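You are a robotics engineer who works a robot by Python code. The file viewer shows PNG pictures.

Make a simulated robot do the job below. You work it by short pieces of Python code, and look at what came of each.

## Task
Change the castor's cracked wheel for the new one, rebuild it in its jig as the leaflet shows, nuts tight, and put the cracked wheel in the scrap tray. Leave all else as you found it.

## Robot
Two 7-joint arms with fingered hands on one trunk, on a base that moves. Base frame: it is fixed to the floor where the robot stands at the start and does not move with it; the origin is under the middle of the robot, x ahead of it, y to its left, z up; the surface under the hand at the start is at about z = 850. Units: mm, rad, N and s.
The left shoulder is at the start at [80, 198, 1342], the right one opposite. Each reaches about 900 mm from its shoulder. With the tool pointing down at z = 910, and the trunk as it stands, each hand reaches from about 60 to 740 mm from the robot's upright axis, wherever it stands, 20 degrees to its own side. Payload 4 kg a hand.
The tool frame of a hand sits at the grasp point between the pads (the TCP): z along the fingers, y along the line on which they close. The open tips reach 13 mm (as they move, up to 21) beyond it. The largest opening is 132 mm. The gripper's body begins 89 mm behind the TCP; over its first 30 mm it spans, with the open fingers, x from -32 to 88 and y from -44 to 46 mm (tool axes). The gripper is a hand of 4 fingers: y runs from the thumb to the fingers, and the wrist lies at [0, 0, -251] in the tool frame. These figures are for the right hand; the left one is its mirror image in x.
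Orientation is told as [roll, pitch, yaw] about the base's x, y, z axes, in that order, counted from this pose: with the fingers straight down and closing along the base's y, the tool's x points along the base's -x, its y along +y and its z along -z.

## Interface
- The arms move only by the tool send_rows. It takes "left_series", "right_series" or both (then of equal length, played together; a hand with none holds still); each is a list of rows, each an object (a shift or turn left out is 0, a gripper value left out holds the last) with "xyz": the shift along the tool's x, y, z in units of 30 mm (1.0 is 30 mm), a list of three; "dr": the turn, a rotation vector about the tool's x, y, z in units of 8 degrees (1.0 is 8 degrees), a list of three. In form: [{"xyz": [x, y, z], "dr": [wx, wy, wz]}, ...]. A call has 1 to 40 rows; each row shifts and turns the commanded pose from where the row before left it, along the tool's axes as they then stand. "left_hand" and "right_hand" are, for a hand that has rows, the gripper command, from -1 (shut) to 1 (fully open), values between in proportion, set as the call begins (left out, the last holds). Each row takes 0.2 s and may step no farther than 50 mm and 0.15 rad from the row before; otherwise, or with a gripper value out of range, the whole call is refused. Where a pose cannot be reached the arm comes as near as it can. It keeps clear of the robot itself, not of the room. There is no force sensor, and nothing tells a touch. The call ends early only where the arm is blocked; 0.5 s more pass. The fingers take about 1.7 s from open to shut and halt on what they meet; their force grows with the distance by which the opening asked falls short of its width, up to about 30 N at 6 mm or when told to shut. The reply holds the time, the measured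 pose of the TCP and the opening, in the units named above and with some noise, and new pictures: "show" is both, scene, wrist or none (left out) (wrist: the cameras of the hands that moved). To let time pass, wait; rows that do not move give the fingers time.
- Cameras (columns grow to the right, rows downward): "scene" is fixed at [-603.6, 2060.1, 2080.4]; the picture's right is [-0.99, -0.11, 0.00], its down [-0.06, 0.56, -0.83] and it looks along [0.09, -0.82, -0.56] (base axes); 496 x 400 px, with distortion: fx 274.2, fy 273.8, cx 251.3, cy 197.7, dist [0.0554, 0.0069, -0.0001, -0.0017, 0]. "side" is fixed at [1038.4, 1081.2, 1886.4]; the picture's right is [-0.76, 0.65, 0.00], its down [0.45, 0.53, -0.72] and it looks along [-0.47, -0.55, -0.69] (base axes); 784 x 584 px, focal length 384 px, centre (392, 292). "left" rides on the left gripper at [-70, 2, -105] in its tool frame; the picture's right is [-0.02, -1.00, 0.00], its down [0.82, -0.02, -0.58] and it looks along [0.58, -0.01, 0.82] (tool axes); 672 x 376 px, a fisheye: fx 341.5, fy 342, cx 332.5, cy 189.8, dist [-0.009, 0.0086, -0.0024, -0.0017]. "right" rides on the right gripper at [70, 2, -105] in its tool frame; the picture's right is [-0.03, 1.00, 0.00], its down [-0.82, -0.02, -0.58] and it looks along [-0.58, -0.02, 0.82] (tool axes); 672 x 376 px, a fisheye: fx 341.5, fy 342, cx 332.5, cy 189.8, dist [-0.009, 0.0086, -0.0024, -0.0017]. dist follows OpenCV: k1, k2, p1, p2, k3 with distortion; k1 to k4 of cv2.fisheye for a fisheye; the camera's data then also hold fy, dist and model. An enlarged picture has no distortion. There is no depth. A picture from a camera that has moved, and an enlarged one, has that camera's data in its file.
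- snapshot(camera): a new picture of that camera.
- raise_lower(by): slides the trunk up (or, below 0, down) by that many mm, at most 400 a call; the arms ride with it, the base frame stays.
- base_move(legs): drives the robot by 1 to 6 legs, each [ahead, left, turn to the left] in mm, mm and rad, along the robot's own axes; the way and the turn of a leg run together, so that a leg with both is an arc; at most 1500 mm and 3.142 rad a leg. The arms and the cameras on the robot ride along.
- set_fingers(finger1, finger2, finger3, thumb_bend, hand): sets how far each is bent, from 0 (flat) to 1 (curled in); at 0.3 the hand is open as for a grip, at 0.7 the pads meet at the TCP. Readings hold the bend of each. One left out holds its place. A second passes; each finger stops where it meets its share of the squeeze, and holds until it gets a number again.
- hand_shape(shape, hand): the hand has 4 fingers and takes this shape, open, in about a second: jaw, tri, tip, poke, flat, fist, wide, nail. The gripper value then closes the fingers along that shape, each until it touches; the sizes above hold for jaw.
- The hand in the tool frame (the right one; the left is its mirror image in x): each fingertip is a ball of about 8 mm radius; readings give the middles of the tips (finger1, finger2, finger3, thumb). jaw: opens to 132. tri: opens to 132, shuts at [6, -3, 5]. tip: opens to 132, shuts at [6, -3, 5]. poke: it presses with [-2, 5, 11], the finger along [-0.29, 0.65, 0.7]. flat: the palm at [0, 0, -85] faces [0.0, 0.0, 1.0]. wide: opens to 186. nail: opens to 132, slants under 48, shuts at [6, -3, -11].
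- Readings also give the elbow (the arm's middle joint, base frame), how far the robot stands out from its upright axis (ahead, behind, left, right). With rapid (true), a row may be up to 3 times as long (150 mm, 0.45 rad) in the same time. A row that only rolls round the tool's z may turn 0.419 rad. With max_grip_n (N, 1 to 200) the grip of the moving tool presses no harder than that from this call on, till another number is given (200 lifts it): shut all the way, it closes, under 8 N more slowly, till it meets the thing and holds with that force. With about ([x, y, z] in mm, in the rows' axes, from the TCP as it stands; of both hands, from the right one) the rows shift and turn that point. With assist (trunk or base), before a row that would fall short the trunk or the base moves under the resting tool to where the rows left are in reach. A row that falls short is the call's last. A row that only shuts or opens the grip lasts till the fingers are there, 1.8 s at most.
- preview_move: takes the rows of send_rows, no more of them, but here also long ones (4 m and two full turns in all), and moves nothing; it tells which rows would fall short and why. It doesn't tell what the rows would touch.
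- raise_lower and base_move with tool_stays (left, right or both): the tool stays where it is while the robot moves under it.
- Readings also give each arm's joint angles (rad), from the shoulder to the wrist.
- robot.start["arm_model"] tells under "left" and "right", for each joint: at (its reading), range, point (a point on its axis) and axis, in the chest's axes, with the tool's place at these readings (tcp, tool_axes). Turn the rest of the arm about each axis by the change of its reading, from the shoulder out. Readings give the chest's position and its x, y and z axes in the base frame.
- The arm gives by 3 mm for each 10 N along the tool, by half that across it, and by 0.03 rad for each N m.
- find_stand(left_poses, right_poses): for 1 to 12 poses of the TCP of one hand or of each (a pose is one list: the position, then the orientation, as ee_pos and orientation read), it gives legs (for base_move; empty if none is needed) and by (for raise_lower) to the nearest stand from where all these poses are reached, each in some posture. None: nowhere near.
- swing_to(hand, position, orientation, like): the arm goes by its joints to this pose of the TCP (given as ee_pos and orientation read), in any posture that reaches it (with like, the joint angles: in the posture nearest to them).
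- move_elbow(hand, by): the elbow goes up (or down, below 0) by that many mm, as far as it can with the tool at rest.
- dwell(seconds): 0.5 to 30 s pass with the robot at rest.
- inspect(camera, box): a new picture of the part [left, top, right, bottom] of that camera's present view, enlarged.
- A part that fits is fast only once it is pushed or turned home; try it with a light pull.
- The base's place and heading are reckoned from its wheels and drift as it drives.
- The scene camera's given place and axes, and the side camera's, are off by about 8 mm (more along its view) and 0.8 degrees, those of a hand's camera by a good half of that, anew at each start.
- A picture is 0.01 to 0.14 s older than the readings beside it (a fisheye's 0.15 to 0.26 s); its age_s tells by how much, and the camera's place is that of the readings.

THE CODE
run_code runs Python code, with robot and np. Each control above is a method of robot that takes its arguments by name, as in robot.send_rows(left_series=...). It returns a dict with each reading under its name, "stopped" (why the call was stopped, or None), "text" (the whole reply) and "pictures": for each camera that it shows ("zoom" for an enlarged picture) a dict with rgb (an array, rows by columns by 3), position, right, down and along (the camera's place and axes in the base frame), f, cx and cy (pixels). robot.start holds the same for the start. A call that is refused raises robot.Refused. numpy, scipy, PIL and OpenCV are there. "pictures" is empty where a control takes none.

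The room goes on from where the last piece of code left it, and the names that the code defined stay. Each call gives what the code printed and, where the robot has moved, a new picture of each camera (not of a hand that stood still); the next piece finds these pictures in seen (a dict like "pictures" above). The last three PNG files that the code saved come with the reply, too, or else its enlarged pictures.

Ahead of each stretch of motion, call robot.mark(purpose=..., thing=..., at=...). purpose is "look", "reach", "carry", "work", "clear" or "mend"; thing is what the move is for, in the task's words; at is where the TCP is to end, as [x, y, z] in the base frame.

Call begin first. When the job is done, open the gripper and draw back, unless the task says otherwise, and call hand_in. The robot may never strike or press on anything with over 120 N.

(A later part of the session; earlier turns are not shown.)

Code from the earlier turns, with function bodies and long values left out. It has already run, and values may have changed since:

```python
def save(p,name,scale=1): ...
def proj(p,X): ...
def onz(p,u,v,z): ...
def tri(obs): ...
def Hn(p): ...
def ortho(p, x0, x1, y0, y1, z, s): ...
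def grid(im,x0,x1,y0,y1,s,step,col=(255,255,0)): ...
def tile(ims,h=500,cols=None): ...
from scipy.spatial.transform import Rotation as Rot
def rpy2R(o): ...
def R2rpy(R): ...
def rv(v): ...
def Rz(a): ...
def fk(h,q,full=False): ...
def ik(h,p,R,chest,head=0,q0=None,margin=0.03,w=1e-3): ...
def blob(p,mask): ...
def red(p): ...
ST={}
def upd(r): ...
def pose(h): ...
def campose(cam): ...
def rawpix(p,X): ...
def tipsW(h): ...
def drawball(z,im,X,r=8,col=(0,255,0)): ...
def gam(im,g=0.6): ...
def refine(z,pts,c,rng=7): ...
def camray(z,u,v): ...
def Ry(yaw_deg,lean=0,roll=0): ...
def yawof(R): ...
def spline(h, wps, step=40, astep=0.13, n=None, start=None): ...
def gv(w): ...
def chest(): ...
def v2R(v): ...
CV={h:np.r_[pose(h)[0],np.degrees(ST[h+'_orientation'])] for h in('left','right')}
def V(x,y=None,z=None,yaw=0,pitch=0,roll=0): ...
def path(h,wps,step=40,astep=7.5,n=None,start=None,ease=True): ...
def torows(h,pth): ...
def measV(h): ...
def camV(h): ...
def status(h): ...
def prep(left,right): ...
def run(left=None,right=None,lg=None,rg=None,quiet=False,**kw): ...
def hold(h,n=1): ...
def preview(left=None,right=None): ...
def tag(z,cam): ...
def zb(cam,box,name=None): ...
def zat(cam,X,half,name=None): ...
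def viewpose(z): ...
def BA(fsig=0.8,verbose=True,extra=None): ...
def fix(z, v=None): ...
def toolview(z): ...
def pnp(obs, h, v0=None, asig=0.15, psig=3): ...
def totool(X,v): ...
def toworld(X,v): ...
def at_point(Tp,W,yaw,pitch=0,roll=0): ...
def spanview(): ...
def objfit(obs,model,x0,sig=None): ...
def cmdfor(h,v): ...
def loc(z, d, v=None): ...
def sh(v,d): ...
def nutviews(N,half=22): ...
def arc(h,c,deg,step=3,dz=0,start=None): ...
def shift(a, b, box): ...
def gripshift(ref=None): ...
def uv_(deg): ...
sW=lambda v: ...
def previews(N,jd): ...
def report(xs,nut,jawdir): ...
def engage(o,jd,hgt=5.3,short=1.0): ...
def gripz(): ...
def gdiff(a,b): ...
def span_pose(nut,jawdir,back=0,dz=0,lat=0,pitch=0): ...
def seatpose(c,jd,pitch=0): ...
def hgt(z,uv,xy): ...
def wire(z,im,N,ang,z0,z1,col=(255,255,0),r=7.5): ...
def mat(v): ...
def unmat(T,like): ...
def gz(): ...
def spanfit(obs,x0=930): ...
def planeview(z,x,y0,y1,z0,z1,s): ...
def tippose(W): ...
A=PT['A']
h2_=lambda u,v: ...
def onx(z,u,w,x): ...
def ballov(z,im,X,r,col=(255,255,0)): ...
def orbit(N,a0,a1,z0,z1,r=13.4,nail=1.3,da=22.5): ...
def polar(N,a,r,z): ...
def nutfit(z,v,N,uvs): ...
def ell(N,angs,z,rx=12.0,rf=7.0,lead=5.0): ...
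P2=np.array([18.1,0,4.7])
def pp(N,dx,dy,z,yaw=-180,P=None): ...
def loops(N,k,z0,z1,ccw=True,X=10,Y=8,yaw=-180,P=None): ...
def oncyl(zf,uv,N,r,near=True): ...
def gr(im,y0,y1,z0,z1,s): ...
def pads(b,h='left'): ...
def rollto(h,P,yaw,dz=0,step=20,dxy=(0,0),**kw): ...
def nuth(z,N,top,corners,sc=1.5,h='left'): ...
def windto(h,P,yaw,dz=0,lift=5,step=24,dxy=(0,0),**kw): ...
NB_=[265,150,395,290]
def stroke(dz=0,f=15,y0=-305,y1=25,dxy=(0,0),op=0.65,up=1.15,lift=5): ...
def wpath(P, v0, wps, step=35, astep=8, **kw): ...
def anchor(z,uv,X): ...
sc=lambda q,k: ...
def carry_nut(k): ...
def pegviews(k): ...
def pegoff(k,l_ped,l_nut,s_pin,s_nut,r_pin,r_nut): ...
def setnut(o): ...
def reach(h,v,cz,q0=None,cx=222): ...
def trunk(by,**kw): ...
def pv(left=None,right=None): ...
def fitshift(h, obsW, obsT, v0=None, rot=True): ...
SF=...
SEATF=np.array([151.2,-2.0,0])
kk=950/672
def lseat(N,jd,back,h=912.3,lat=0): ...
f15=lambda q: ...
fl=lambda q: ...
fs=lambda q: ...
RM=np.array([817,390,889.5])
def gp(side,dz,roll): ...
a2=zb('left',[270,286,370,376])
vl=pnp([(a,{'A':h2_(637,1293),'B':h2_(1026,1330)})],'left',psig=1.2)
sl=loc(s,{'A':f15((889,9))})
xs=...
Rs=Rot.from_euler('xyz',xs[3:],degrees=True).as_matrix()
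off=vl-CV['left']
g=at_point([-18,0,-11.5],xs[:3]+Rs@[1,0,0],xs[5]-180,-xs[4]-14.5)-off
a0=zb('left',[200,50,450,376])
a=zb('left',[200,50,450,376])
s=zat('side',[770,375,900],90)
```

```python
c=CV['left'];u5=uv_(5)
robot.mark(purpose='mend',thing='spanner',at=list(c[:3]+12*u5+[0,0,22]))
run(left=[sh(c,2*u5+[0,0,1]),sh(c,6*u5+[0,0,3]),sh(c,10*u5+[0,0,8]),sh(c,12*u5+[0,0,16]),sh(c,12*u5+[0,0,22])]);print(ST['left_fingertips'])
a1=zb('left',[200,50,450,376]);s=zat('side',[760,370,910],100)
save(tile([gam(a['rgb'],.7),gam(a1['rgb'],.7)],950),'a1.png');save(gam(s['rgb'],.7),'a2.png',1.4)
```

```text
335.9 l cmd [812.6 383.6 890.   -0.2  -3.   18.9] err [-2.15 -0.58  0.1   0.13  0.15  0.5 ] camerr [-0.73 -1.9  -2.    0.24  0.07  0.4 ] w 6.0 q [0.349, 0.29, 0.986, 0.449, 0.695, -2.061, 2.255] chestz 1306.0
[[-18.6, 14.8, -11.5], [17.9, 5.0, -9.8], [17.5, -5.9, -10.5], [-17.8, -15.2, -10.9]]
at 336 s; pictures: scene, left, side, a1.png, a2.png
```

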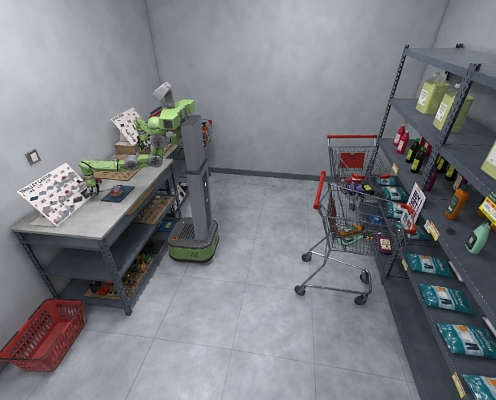

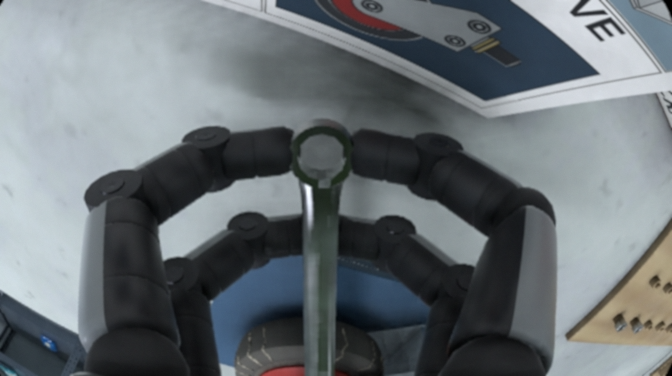

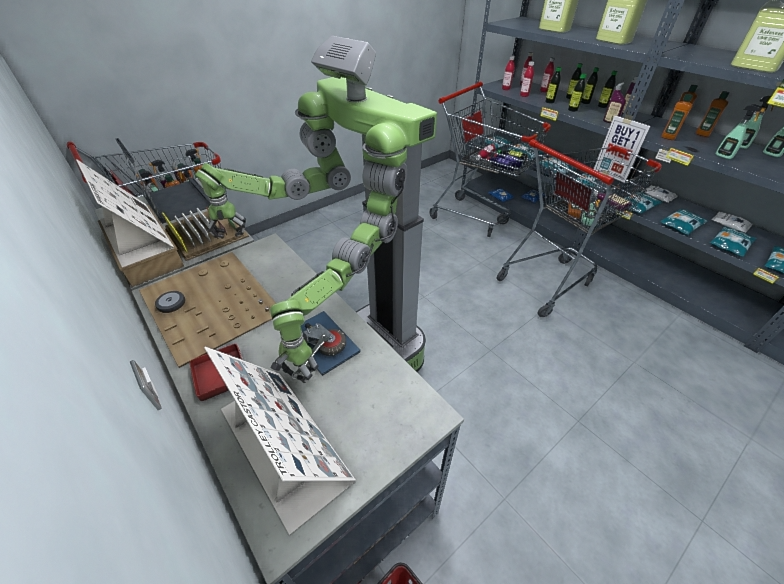

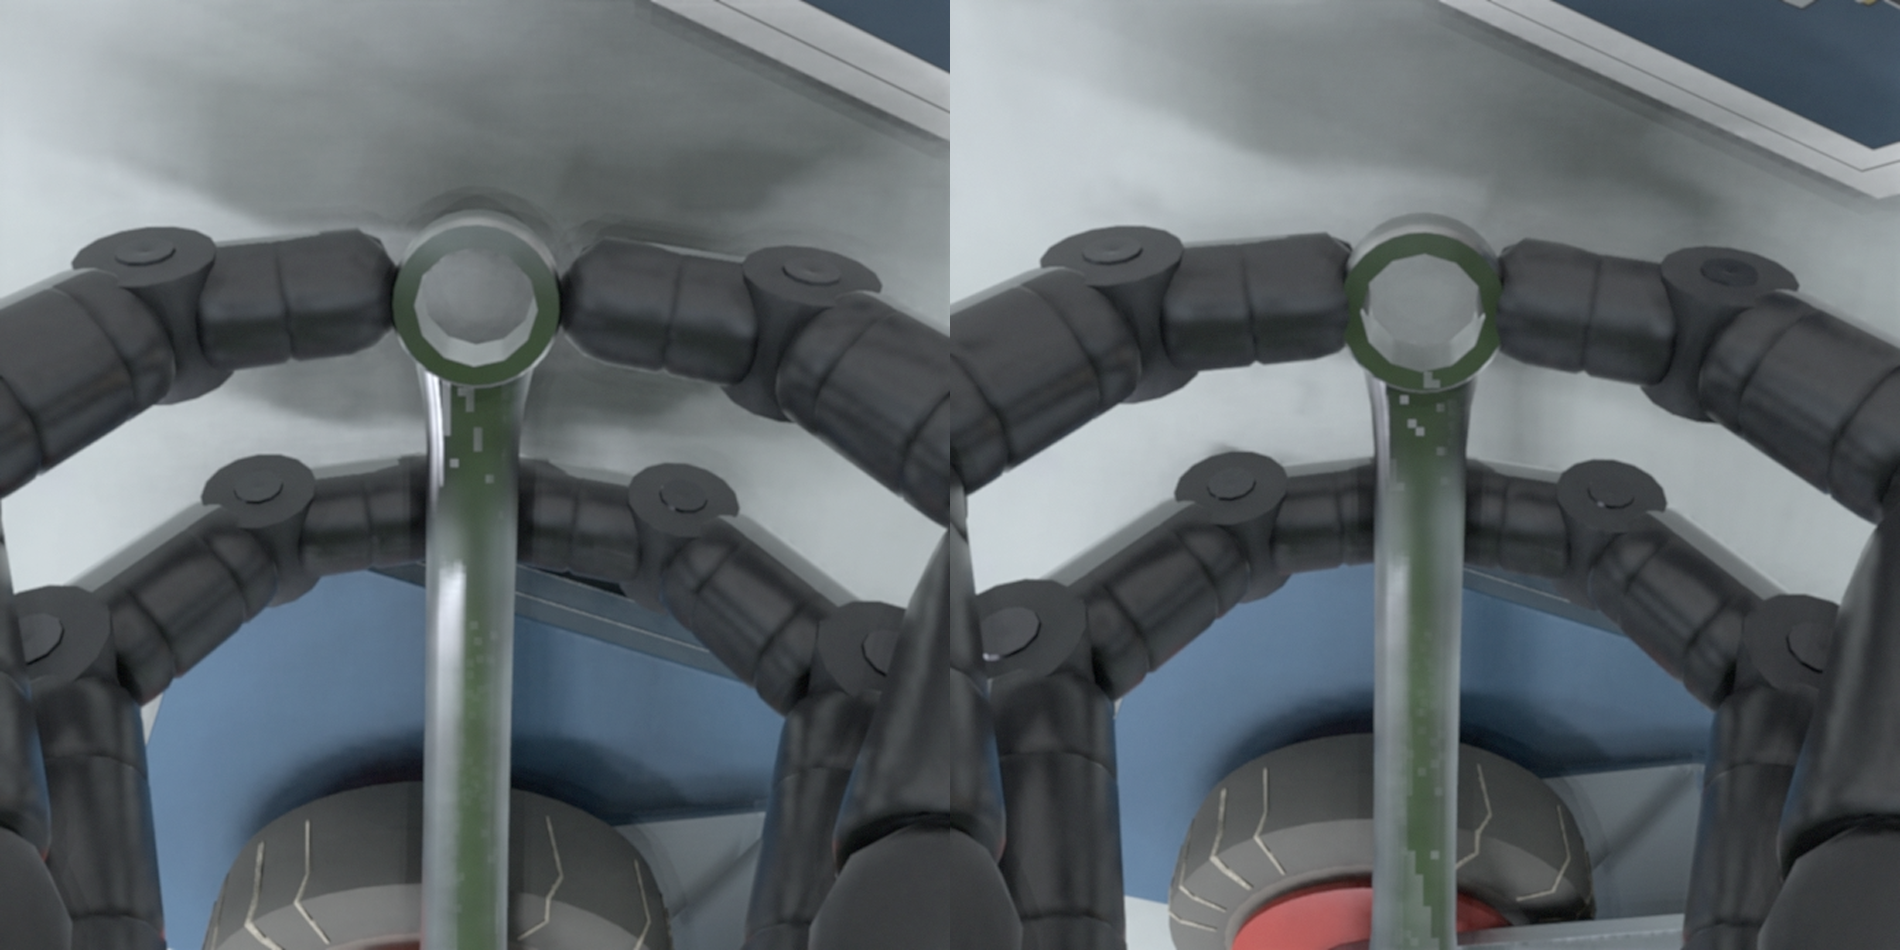

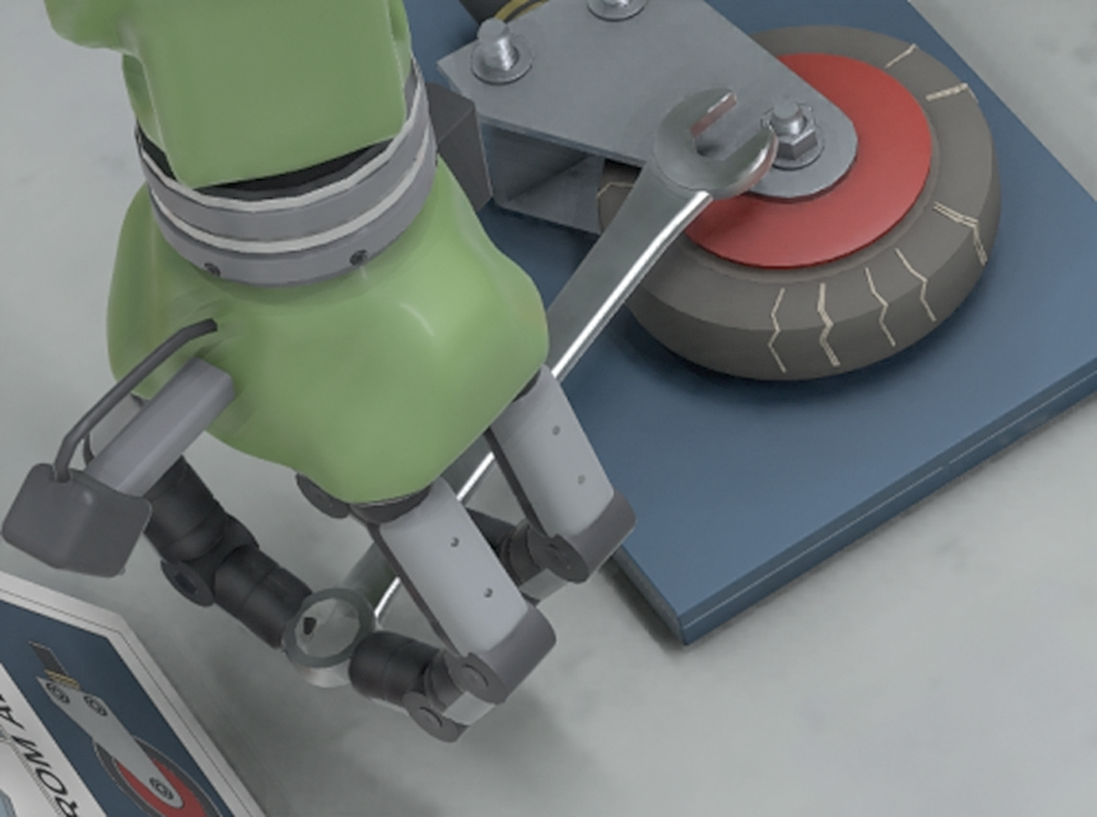

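```python
vl=(measV('left')+camV('left'))/2;f14=lambda q:sc(q,1.4)
xs=objfit([(fix(a1,vl),{'ring':sc((474,310),kk)}),(fix(s),{'ring':f14((328,627)),'tipA':f14((731,92)),'tipB':f14((768,133)),'cA':f14((692,131))})],SF,np.r_[826,386,900,0,-8,199])
Rs=Rot.from_euler('xyz',xs[3:],degrees=True).as_matrix()
T3=[totool(xs[:3]+Rs@[s_,0,0],vl) for s_ in(0,36,151)];print(np.round(T3,1),(xs[:3]+Rs@SEATF).round(1))
dlt=np.degrees(np.arctan2(T3[0][2]-T3[2][2],T3[2][0]-T3[0][0]));print(dlt)
```

```text
obj [827.87 387.22 900.74   6.12  -8.79 198.95] res 2.1
[[-18.   -0.9 -10.8]
 [ 17.3  -0.7 -18.1]
 [129.9   0.  -41.3]] [685.9 340.6 923.6]
11.639235119669411
at 336 s; pictures: none, as the robot has not moved
```

```python
HT=np.array([133,0,-41.9]);g=V(762,507,856.3,8,-18)
p=path('left',[V(800,430,900,15,-5),V(775,490,888,10,-11),sh(g,[0,0,10])],step=26,astep=4)+[sh(g,[0,0,4]),g]
print(np.round([toworld(HT,q) for q in p]))
if pv(p):
    robot.mark(purpose='carry',thing='spanner',at=list(g[:3]))
    run(left=p);a=zb('left',[200,50,450,376])
    robot.mark(purpose='clear',thing='spanner',at=list(g[:3]))
    run(left=hold('left'),lg=gv(30))
    a1=zb('left',[200,50,450,376]);save(tile([gam(a['rgb'],.7),gam(a1['rgb'],.7)],800),'a1.png')
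```

```text
[[682. 353. 928.]
 [674. 379. 931.]
 [665. 405. 928.]
 [655. 431. 922.]
 [644. 455. 911.]
 [634. 474. 895.]
 [627. 485. 875.]
 [624. 488. 865.]
 [624. 488. 859.]
 [624. 488. 855.]]
every row is in reach
338.4 l cmd [762.  507.  856.3   0.  -18.    8. ] err [-3.9  -1.8  -0.2   0.34  0.01  0.42] camerr [-3.46 -2.48 -1.27  0.36 -0.11  0.25] w 6.0 q [0.661, 0.059, 0.951, 0.73, 0.693, -1.761, 1.609] chestz 1306.1
339.8 l cmd [762.  507.  856.3   0.  -18.    8. ] err [-4.8  -1.6   1.5   0.46  0.12  0.42] camerr [-3.37 -2.6  -0.73  0.37 -0.05  0.26] w 29.8 q [0.66, 0.061, 0.953, 0.728, 0.693, -1.763, 1.611] chestz 1306.2
at 340 s; pictures: scene, left, side, a1.png
```

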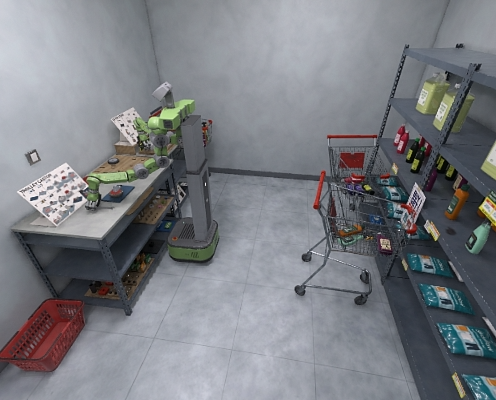

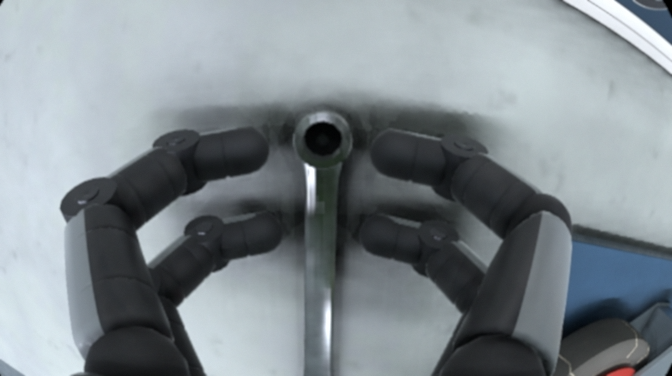

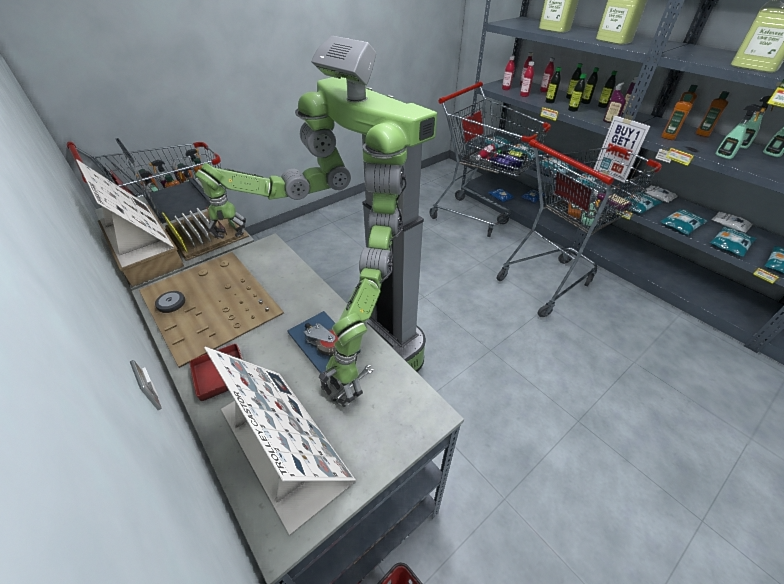

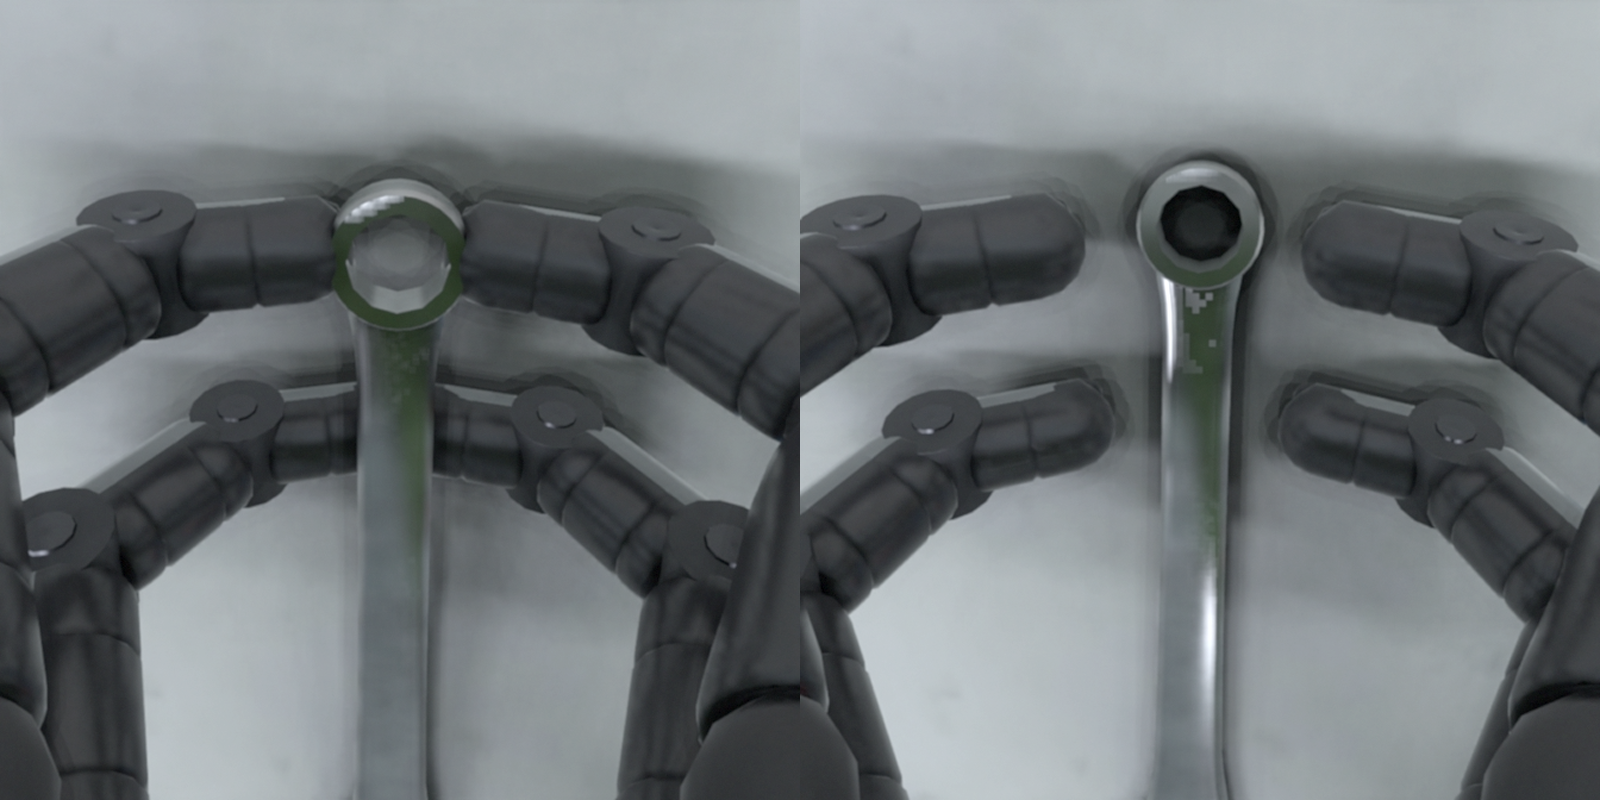

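```python
c=CV['left'];l1=sh(c,[-2,0,10]);l2=sh(c,[-6,-2,34]);l2[4]=-15
run(left=[l1,l2],quiet=True)
DT=np.array([-1.2,-2.2,0.2]);Wc=np.r_[A[:2],917.0]-DT
robot.mark(purpose='reach',thing='nut',at=list(at_point(P2,Wc,-310)[:3]))
upd(robot.set_fingers(finger1=0.0,finger2=0.645,finger3=0.645,hand='left'))
p=wpath(P2,CV['left'],[V(725,480,925,-50,-6),V(685,400,945,-190),V(*(Wc+[0,0,14]),-310)],step=30,astep=20)
p+=[at_point(P2,Wc+[0,0,5],-310),at_point(P2,Wc,-310),at_point(P2,Wc,-310)]
print(np.round([toworld([-18,104,-5],q) for q in p]).tolist())
if pv(p):
    run(left=p,rapid=True,max_grip_n=25);print(ST['left_fingertips'])
    b2=zb('left',NB_);save(gam(b2['rgb'],.7),'a1.png')
```

```text
[[774.0, 602.0, 908.0], [802.0, 576.0, 924.0], [822.0, 539.0, 936.0], [830.0, 495.0, 941.0], [824.0, 446.0, 945.0], [805.0, 398.0, 948.0], [775.0, 357.0, 951.0], [736.0, 325.0, 953.0], [692.0, 306.0, 954.0], [650.0, 301.0, 955.0], [613.0, 310.0, 955.0], [585.0, 328.0, 954.0], [568.0, 354.0, 952.0], [565.0, 383.0, 950.0], [575.0, 409.0, 947.0], [597.0, 429.0, 943.0], [611.0, 436.0, 940.0], [611.0, 436.0, 932.0], [611.0, 436.0, 926.0], [611.0, 436.0, 926.0]]
every row is in reach
346.5 l cmd [ 679.3  355.5  921.5    0.     0.  -310. ] err [-1.31 -4.33 -0.8  -0.29  0.    0.48] camerr [-0.62 -2.88 -2.12 -0.2  -0.18  0.47] w 110.6 q [0.394, -0.188, 1.037, 1.211, 1.283, -2.845, -2.943] chestz 1311.5
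[[-18.1, 103.0, -12.7], [17.8, 18.1, 5.5], [17.9, -16.8, 5.0], [-17.9, -22.9, -11.3]]
at 346 s; pictures: scene, left, side, a1.png
```

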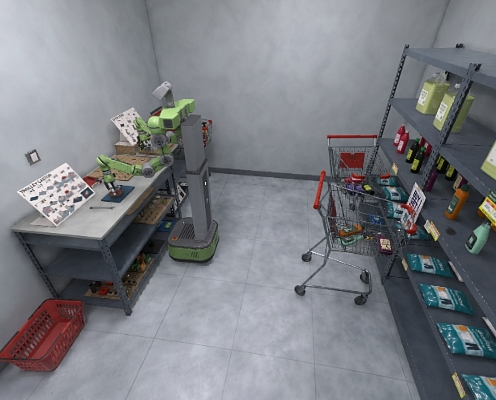

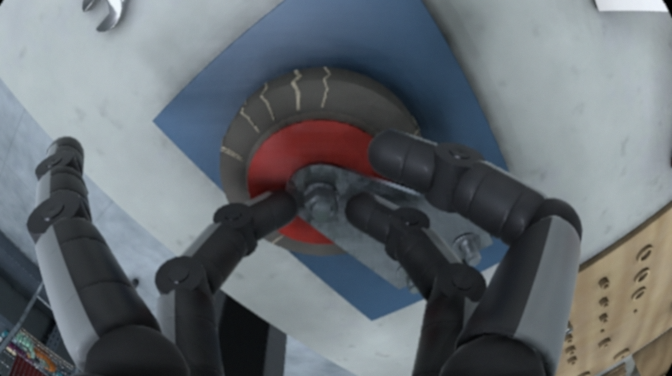

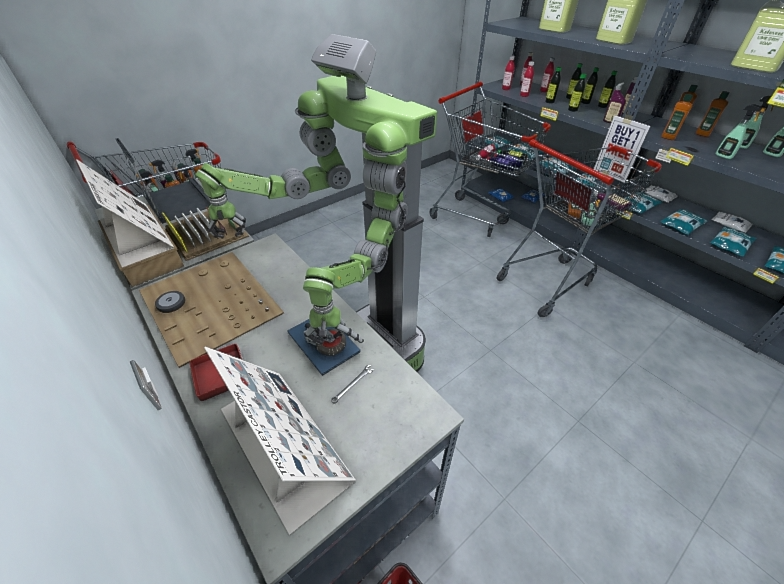

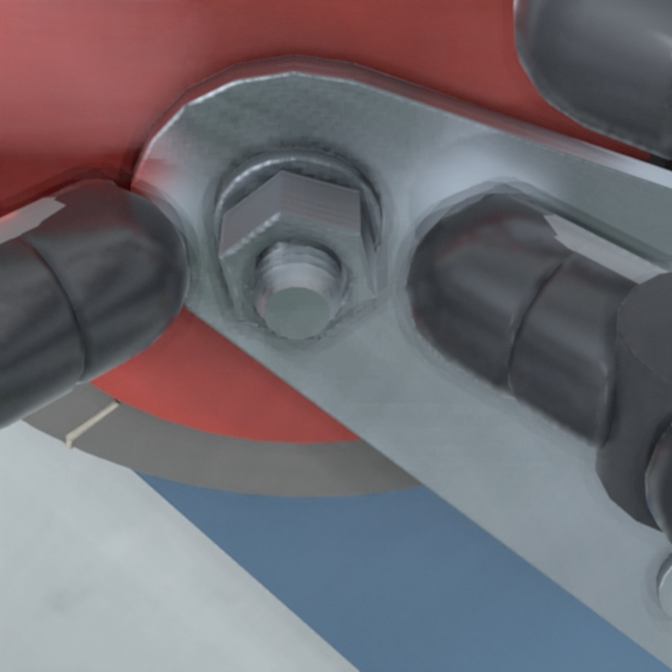

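```python
robot.mark(purpose='work',thing='nut',at=list(CV['left'][:3]))
pads(0.75);b1=zb('left',NB_);rollto('left',P2,40,dz=0);b3=zb('left',NB_);pads(0.65);b4=zb('left',NB_)
save(tile([gam(z['rgb'],.7)[60:420,120:480] for z in(b1,b3,b4)],640),'a1.png')
```

```text
347.4 pads [[17.6, 11.2, 2.8], [18.3, -13.4, 3.3]]
351.6 yaw 40 err [-4.3 -4.6  3.  -0.2 -0.1  0.8] tips [[18.1, 7.4, 2.2], [17.8, -8.4, -0.8]] q7 2.789
  352.9 pads [[17.5, 16.1, 6.1], [17.7, -17.2, 4.1]]
at 353 s; pictures: scene, left, side, a1.png
```

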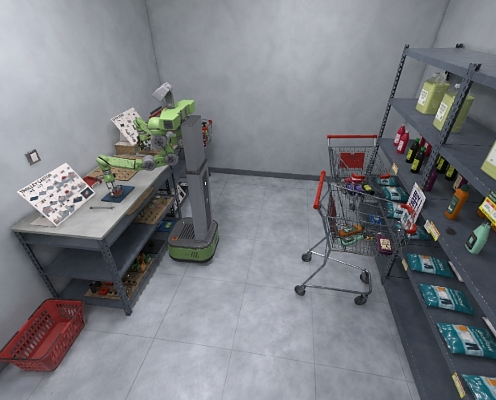

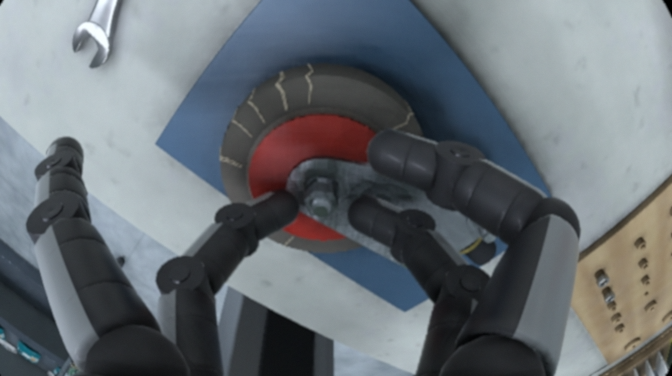

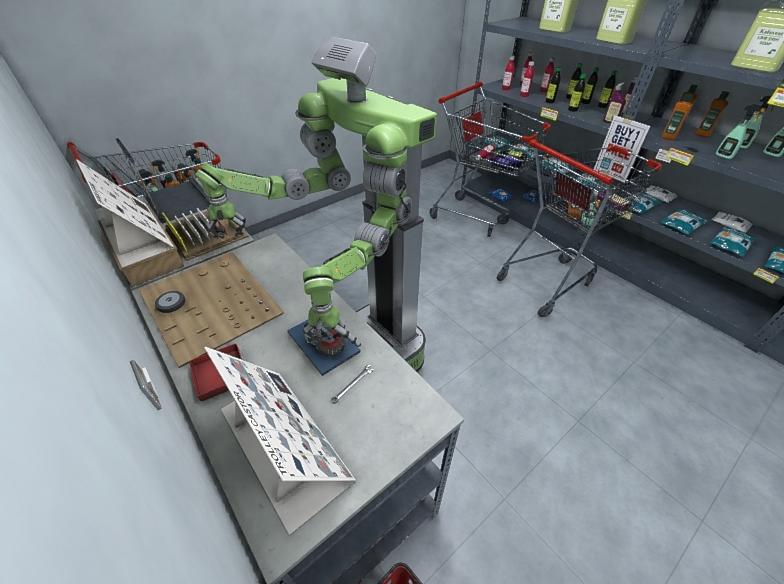

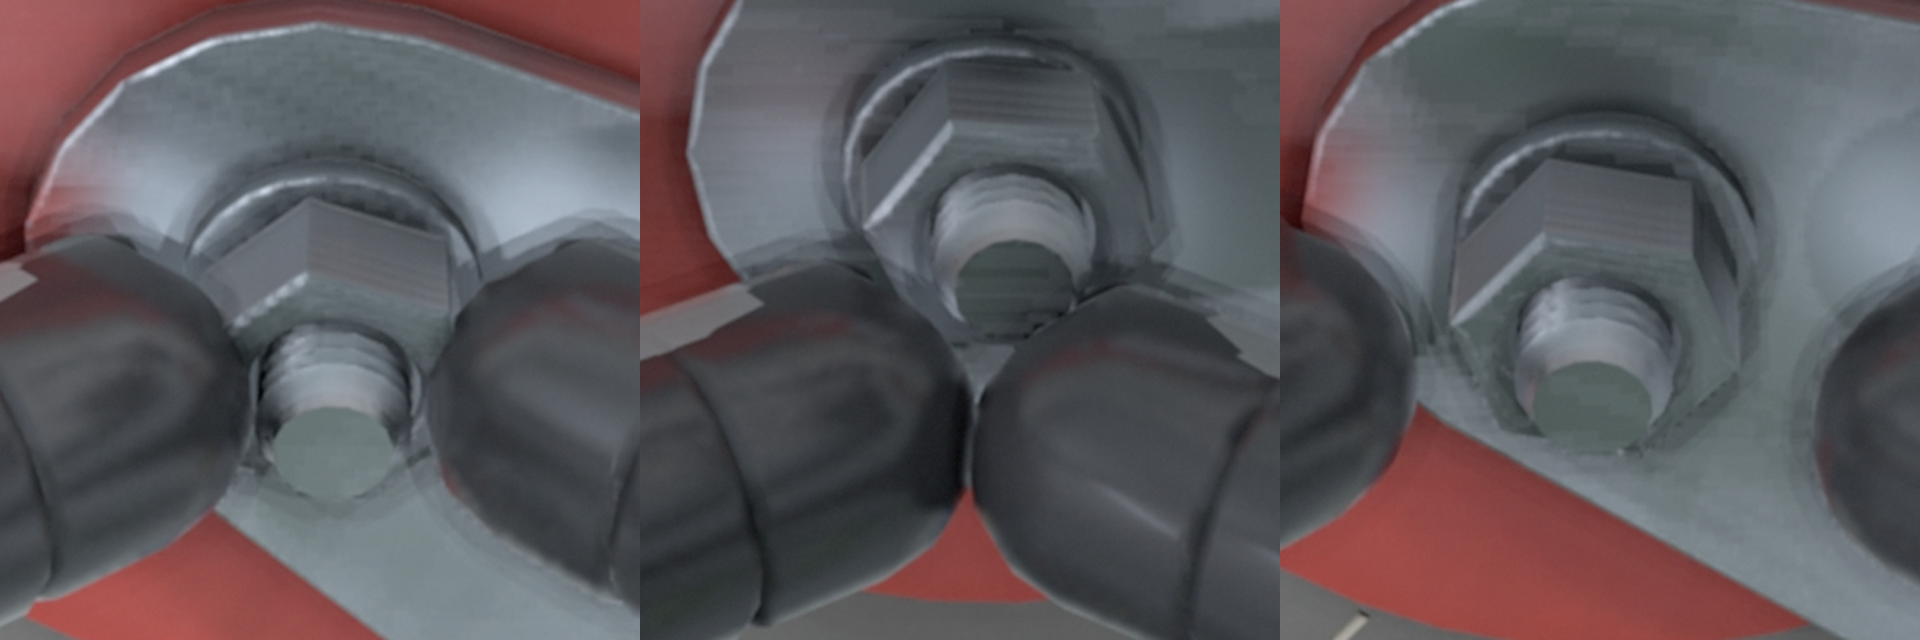

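```python
PN=np.array([18.0,0,-2.0]);DT=np.array([-1.0,-3.0,-0.6])
Wn=np.r_[A[:2],911.3]-DT;c=CV['left'];W0=toworld(PN,c)
n=16;f=np.r_[.5,np.ones(n-2),.5];f=np.cumsum(f)/f.sum()
zz=np.interp(np.arange(n),[0,1,10,15],[W0[2]+4,W0[2]+7,W0[2]+6,Wn[2]+11])
p=[at_point(PN,np.r_[Wn[:2],z_],c[5]+(-296-c[5])*t) for t,z_ in zip(f,zz)]
p+=[at_point(PN,Wn+[0,0,4],-296),at_point(PN,Wn,-296),at_point(PN,Wn,-296)]
robot.mark(purpose='work',thing='nut',at=list(p[-1][:3]))
run(left=p,rapid=True,lg=gv(23),max_grip_n=200);print(ST['left_fingertips'])
NN_=[265,170,395,310]
b1=zb('left',NN_);s=zat('side',np.r_[A[:2],912],36)
save(tile([gam(b1['rgb'],.7),gam(s['rgb'],.7)],800),'a1.png')
```

```text
356.9 l cmd [ 675.4  358.6  909.9    0.     0.  -296. ] err [-1.17 -3.55 -1.1   0.06  0.06  0.23] camerr [ 0.64 -3.88 -2.27  0.27 -0.05  0.27] w 21.4 q [0.4, -0.162, 0.941, 1.281, 1.288, -2.854, -2.7] chestz 1309.5
[[-17.6, 19.5, -10.9], [18.2, 19.7, -10.9], [18.4, -19.0, -10.9], [-18.0, -18.8, -10.9]]
at 357 s; pictures: scene, left, side, a1.png
```

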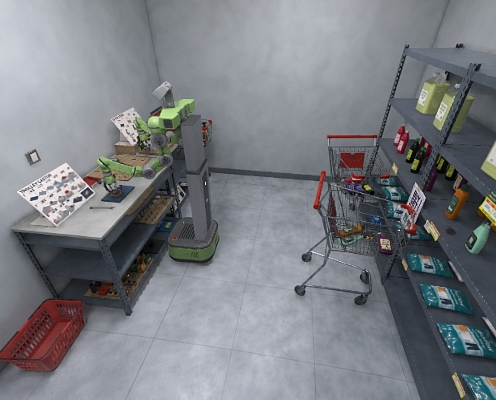

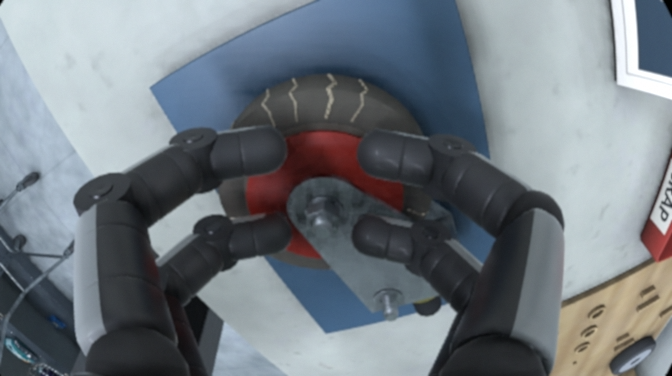

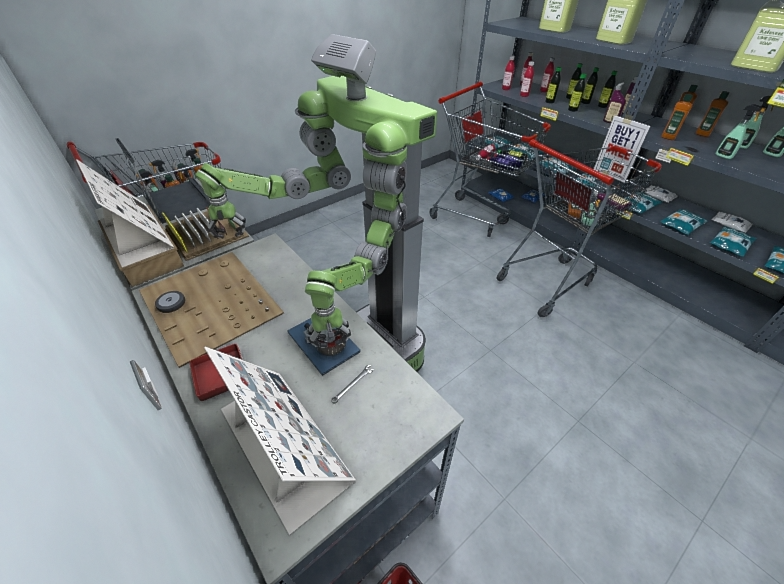

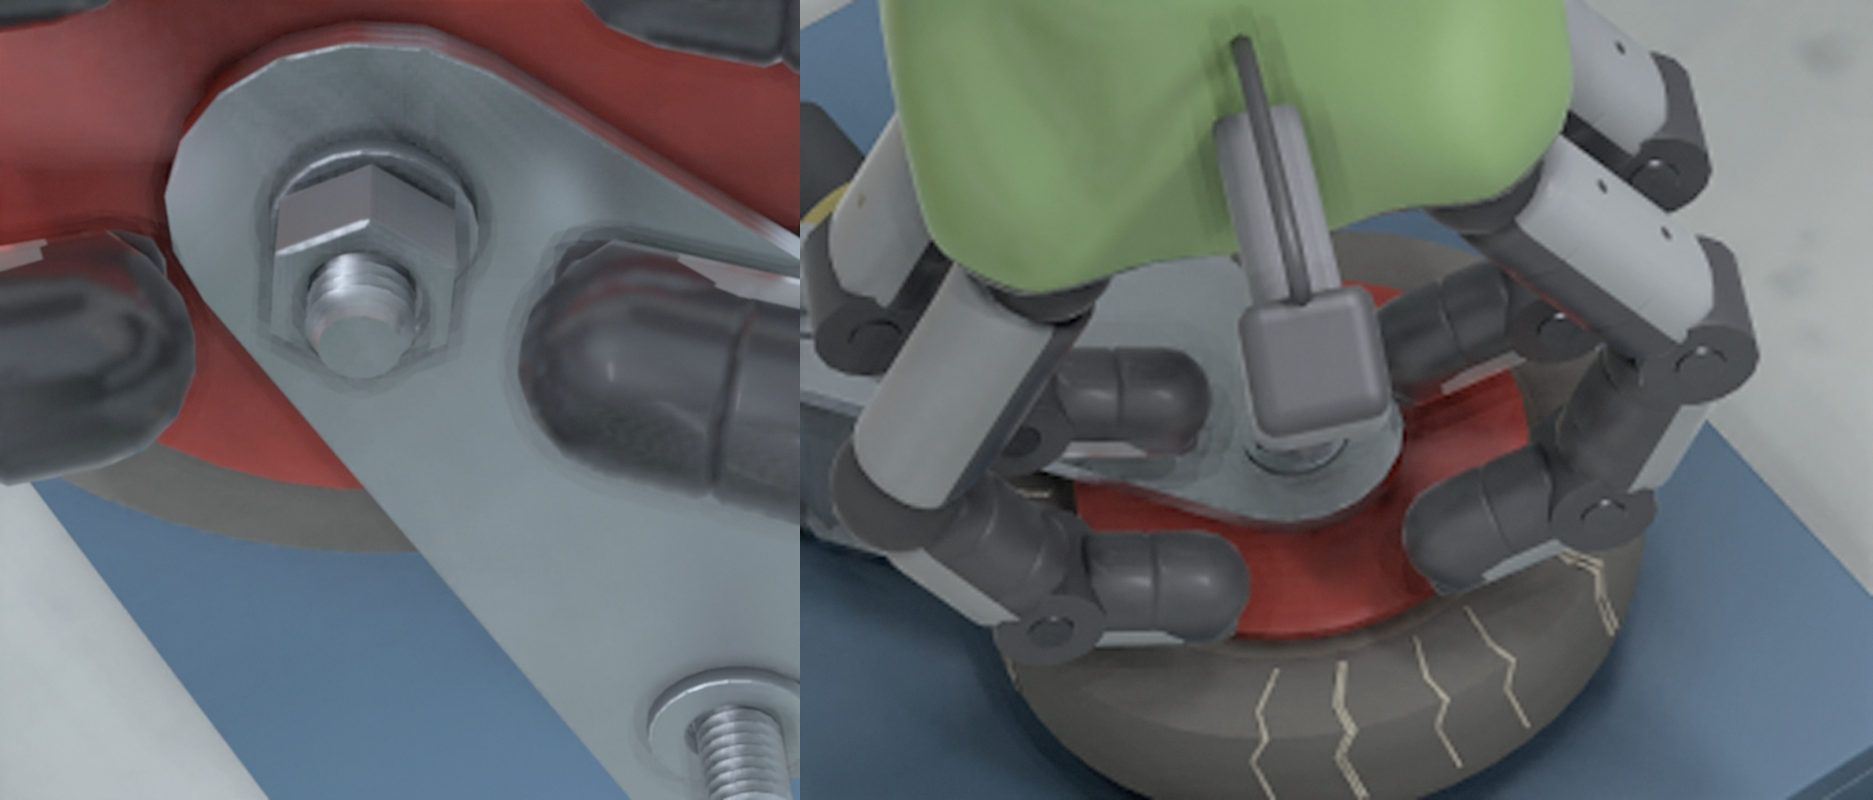

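```python
run(left=hold('left'),lg=-1,max_grip_n=200);print(ST['left_fingertips'])
b1=zb('left',NN_);rollto('left',PN,-206,step=12);b3=zb('left',NN_)
save(tile([gam(z['rgb'],.7) for z in(b1,b3)],900),'a1.png')
```

```text
358.6 l cmd [ 675.4  358.6  909.9    0.     0.  -296. ] err [-1.37 -3.75 -0.7   0.06  0.06  0.34] camerr [ 0.48 -4.06 -1.83  0.27 -0.02  0.32] w 2.5 q [0.4, -0.162, 0.942, 1.278, 1.29, -2.855, -2.698] chestz 1309.5
[[-17.9, 3.7, -10.7], [17.6, 12.8, -11.0], [18.3, -12.3, -10.9], [-18.2, -6.5, -11.4]]
361.1 yaw -206 err [-2.2 -4.1  0.6 -0.1  0.2  0.6] tips [[17.4, 11.9, -9.8], [18.5, -12.6, -10.1]] q7 -1.461
at 361 s; pictures: scene, left, side, a1.png
```

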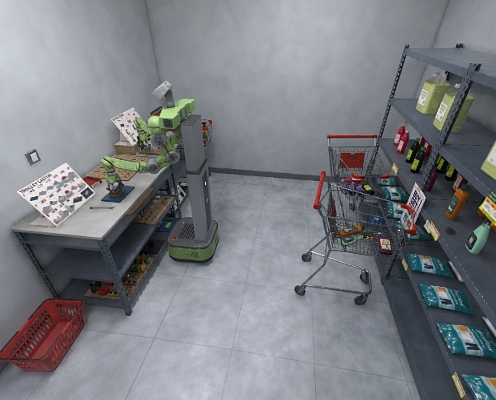

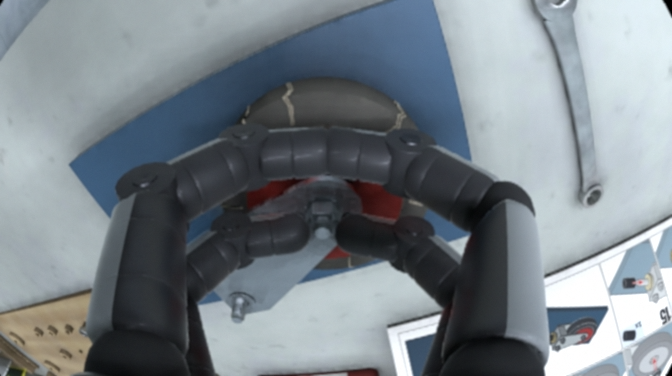

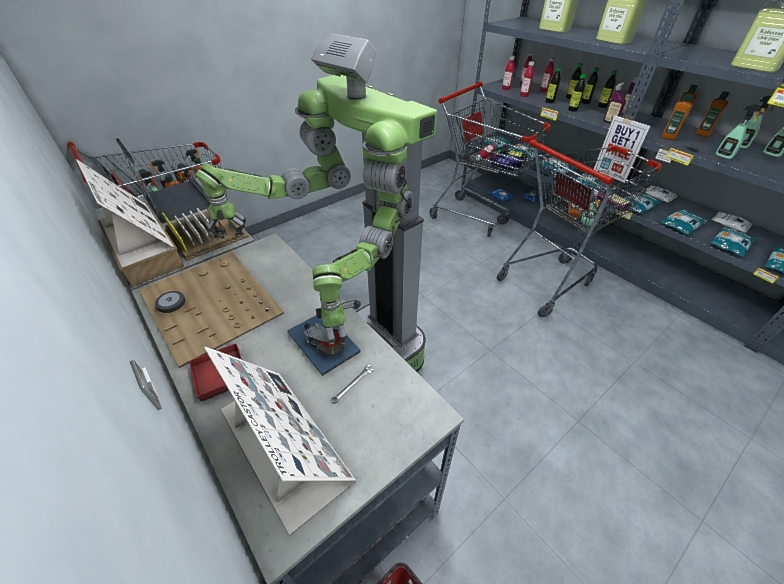

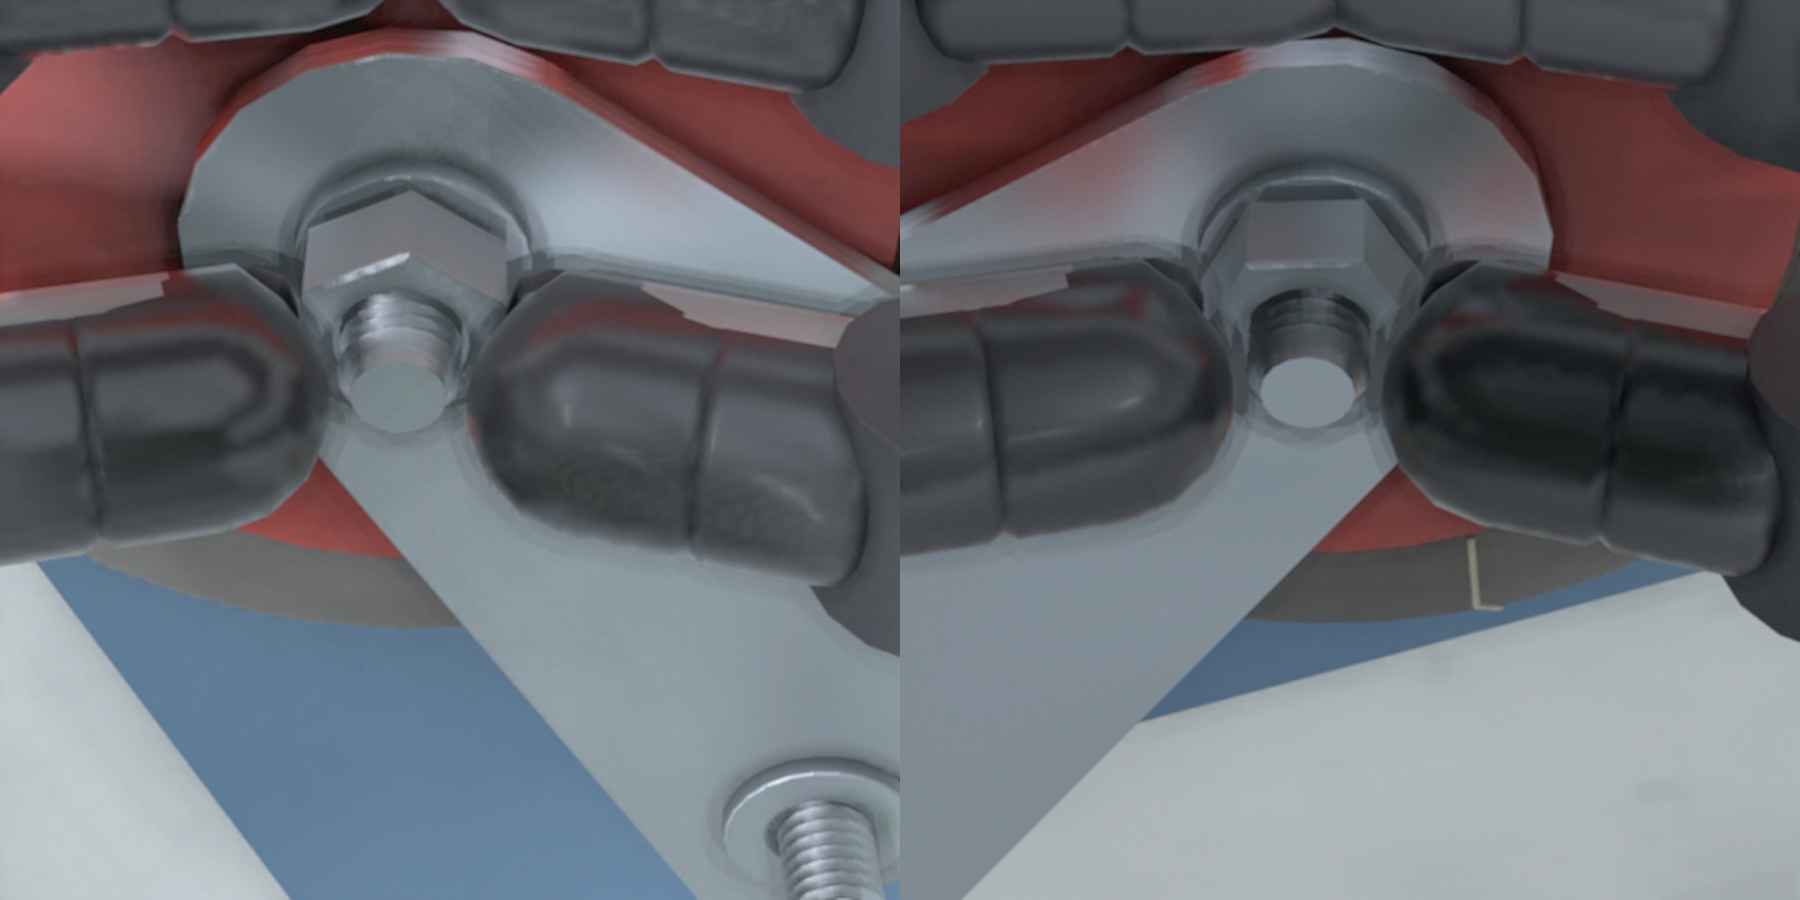

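```python
z1=zb('left',[300,198,346,244]);z2=zb('left',[212,280,262,330])
def stretch(im):
    g_=im.astype(float);lo,hi=np.percentile(g_,(2,99.5));return np.clip((g_-lo)/(hi-lo)*255,0,255).astype(np.uint8)
ims=[zb('left',[300,198,346,244])['rgb'].astype(float) for _ in range(4)]
save(tile([stretch(np.mean(ims,0)),stretch(z2['rgb'])],950),'a1.png');print(z1['f'],z1['rgb'].shape)
```

```text
2506.8 (672, 672, 3)
at 361 s; pictures: a1.png
```

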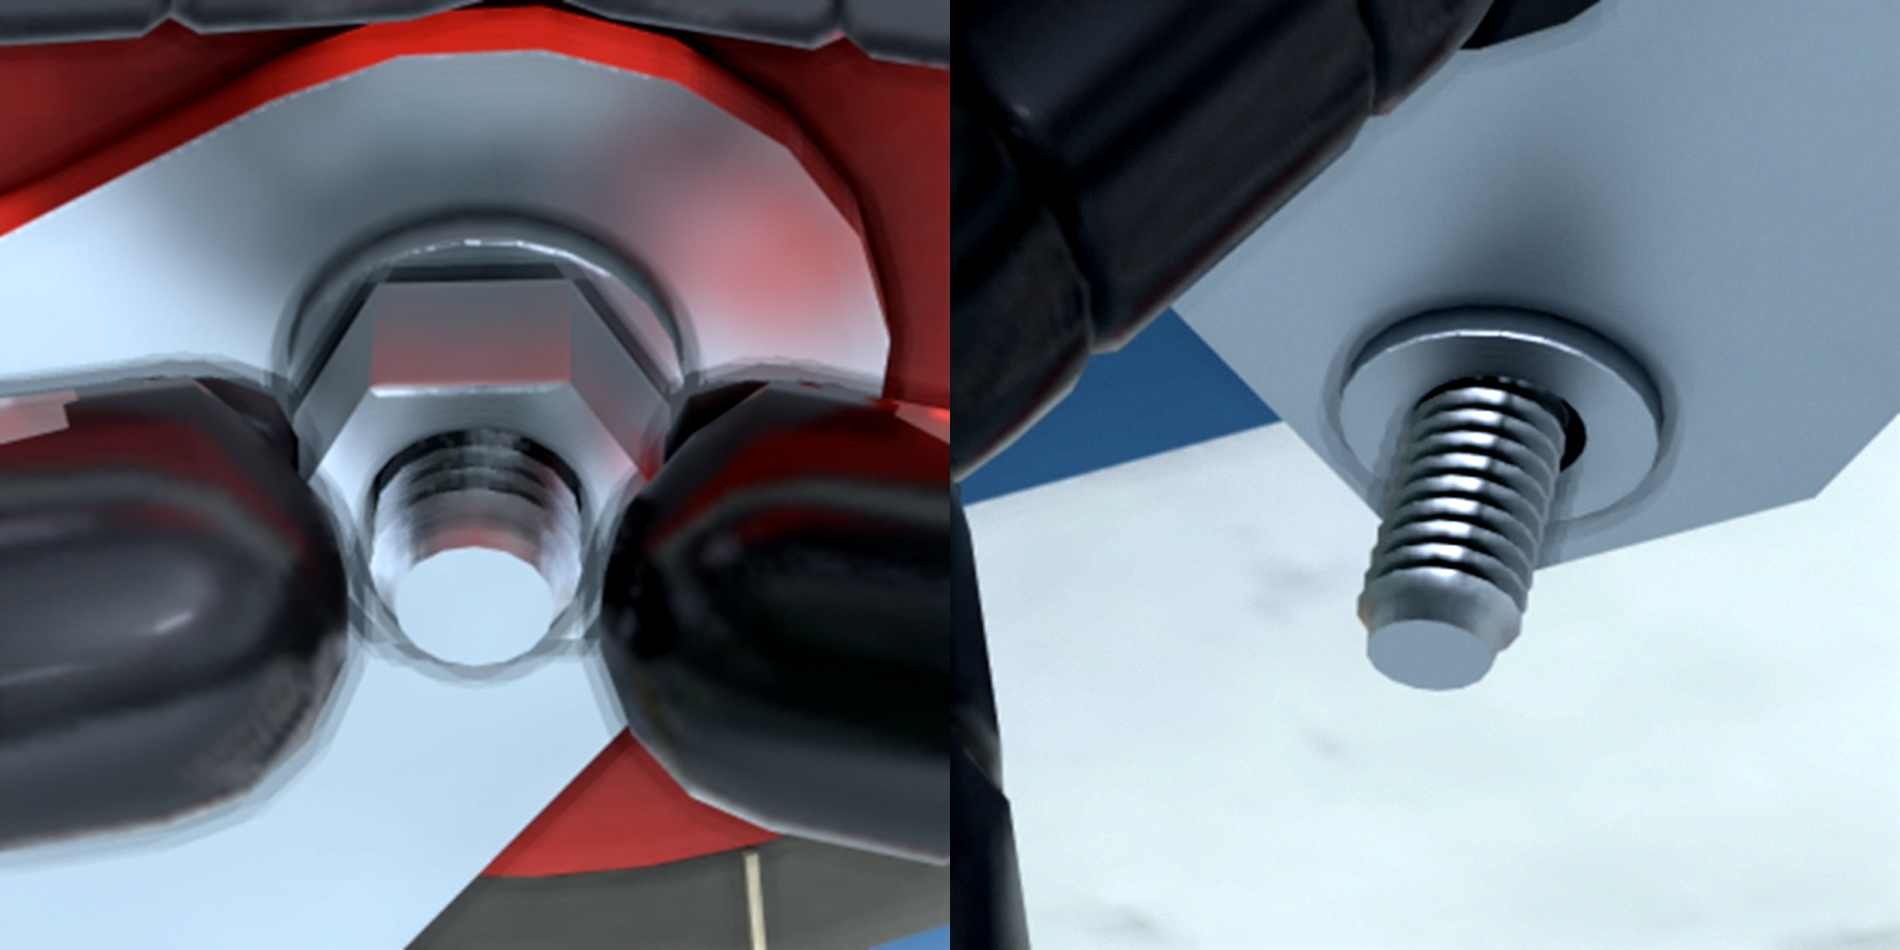

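```python
import inspect as _insp
s=robot.snapshot(camera='side')['pictures']['side']
save(s,'side.png')
z1=zat('side',np.array([666.5,339.5,912]),45)
z2=zat('side',np.array([700,495,855]),110)
l=robot.snapshot(camera='left')['pictures']['left']
save(l,'left.png')
save(tile([gam(z1['rgb']),z2['rgb']]),'t.png')
```

```text
at 361 s; pictures: side.png, left.png, t.png
```

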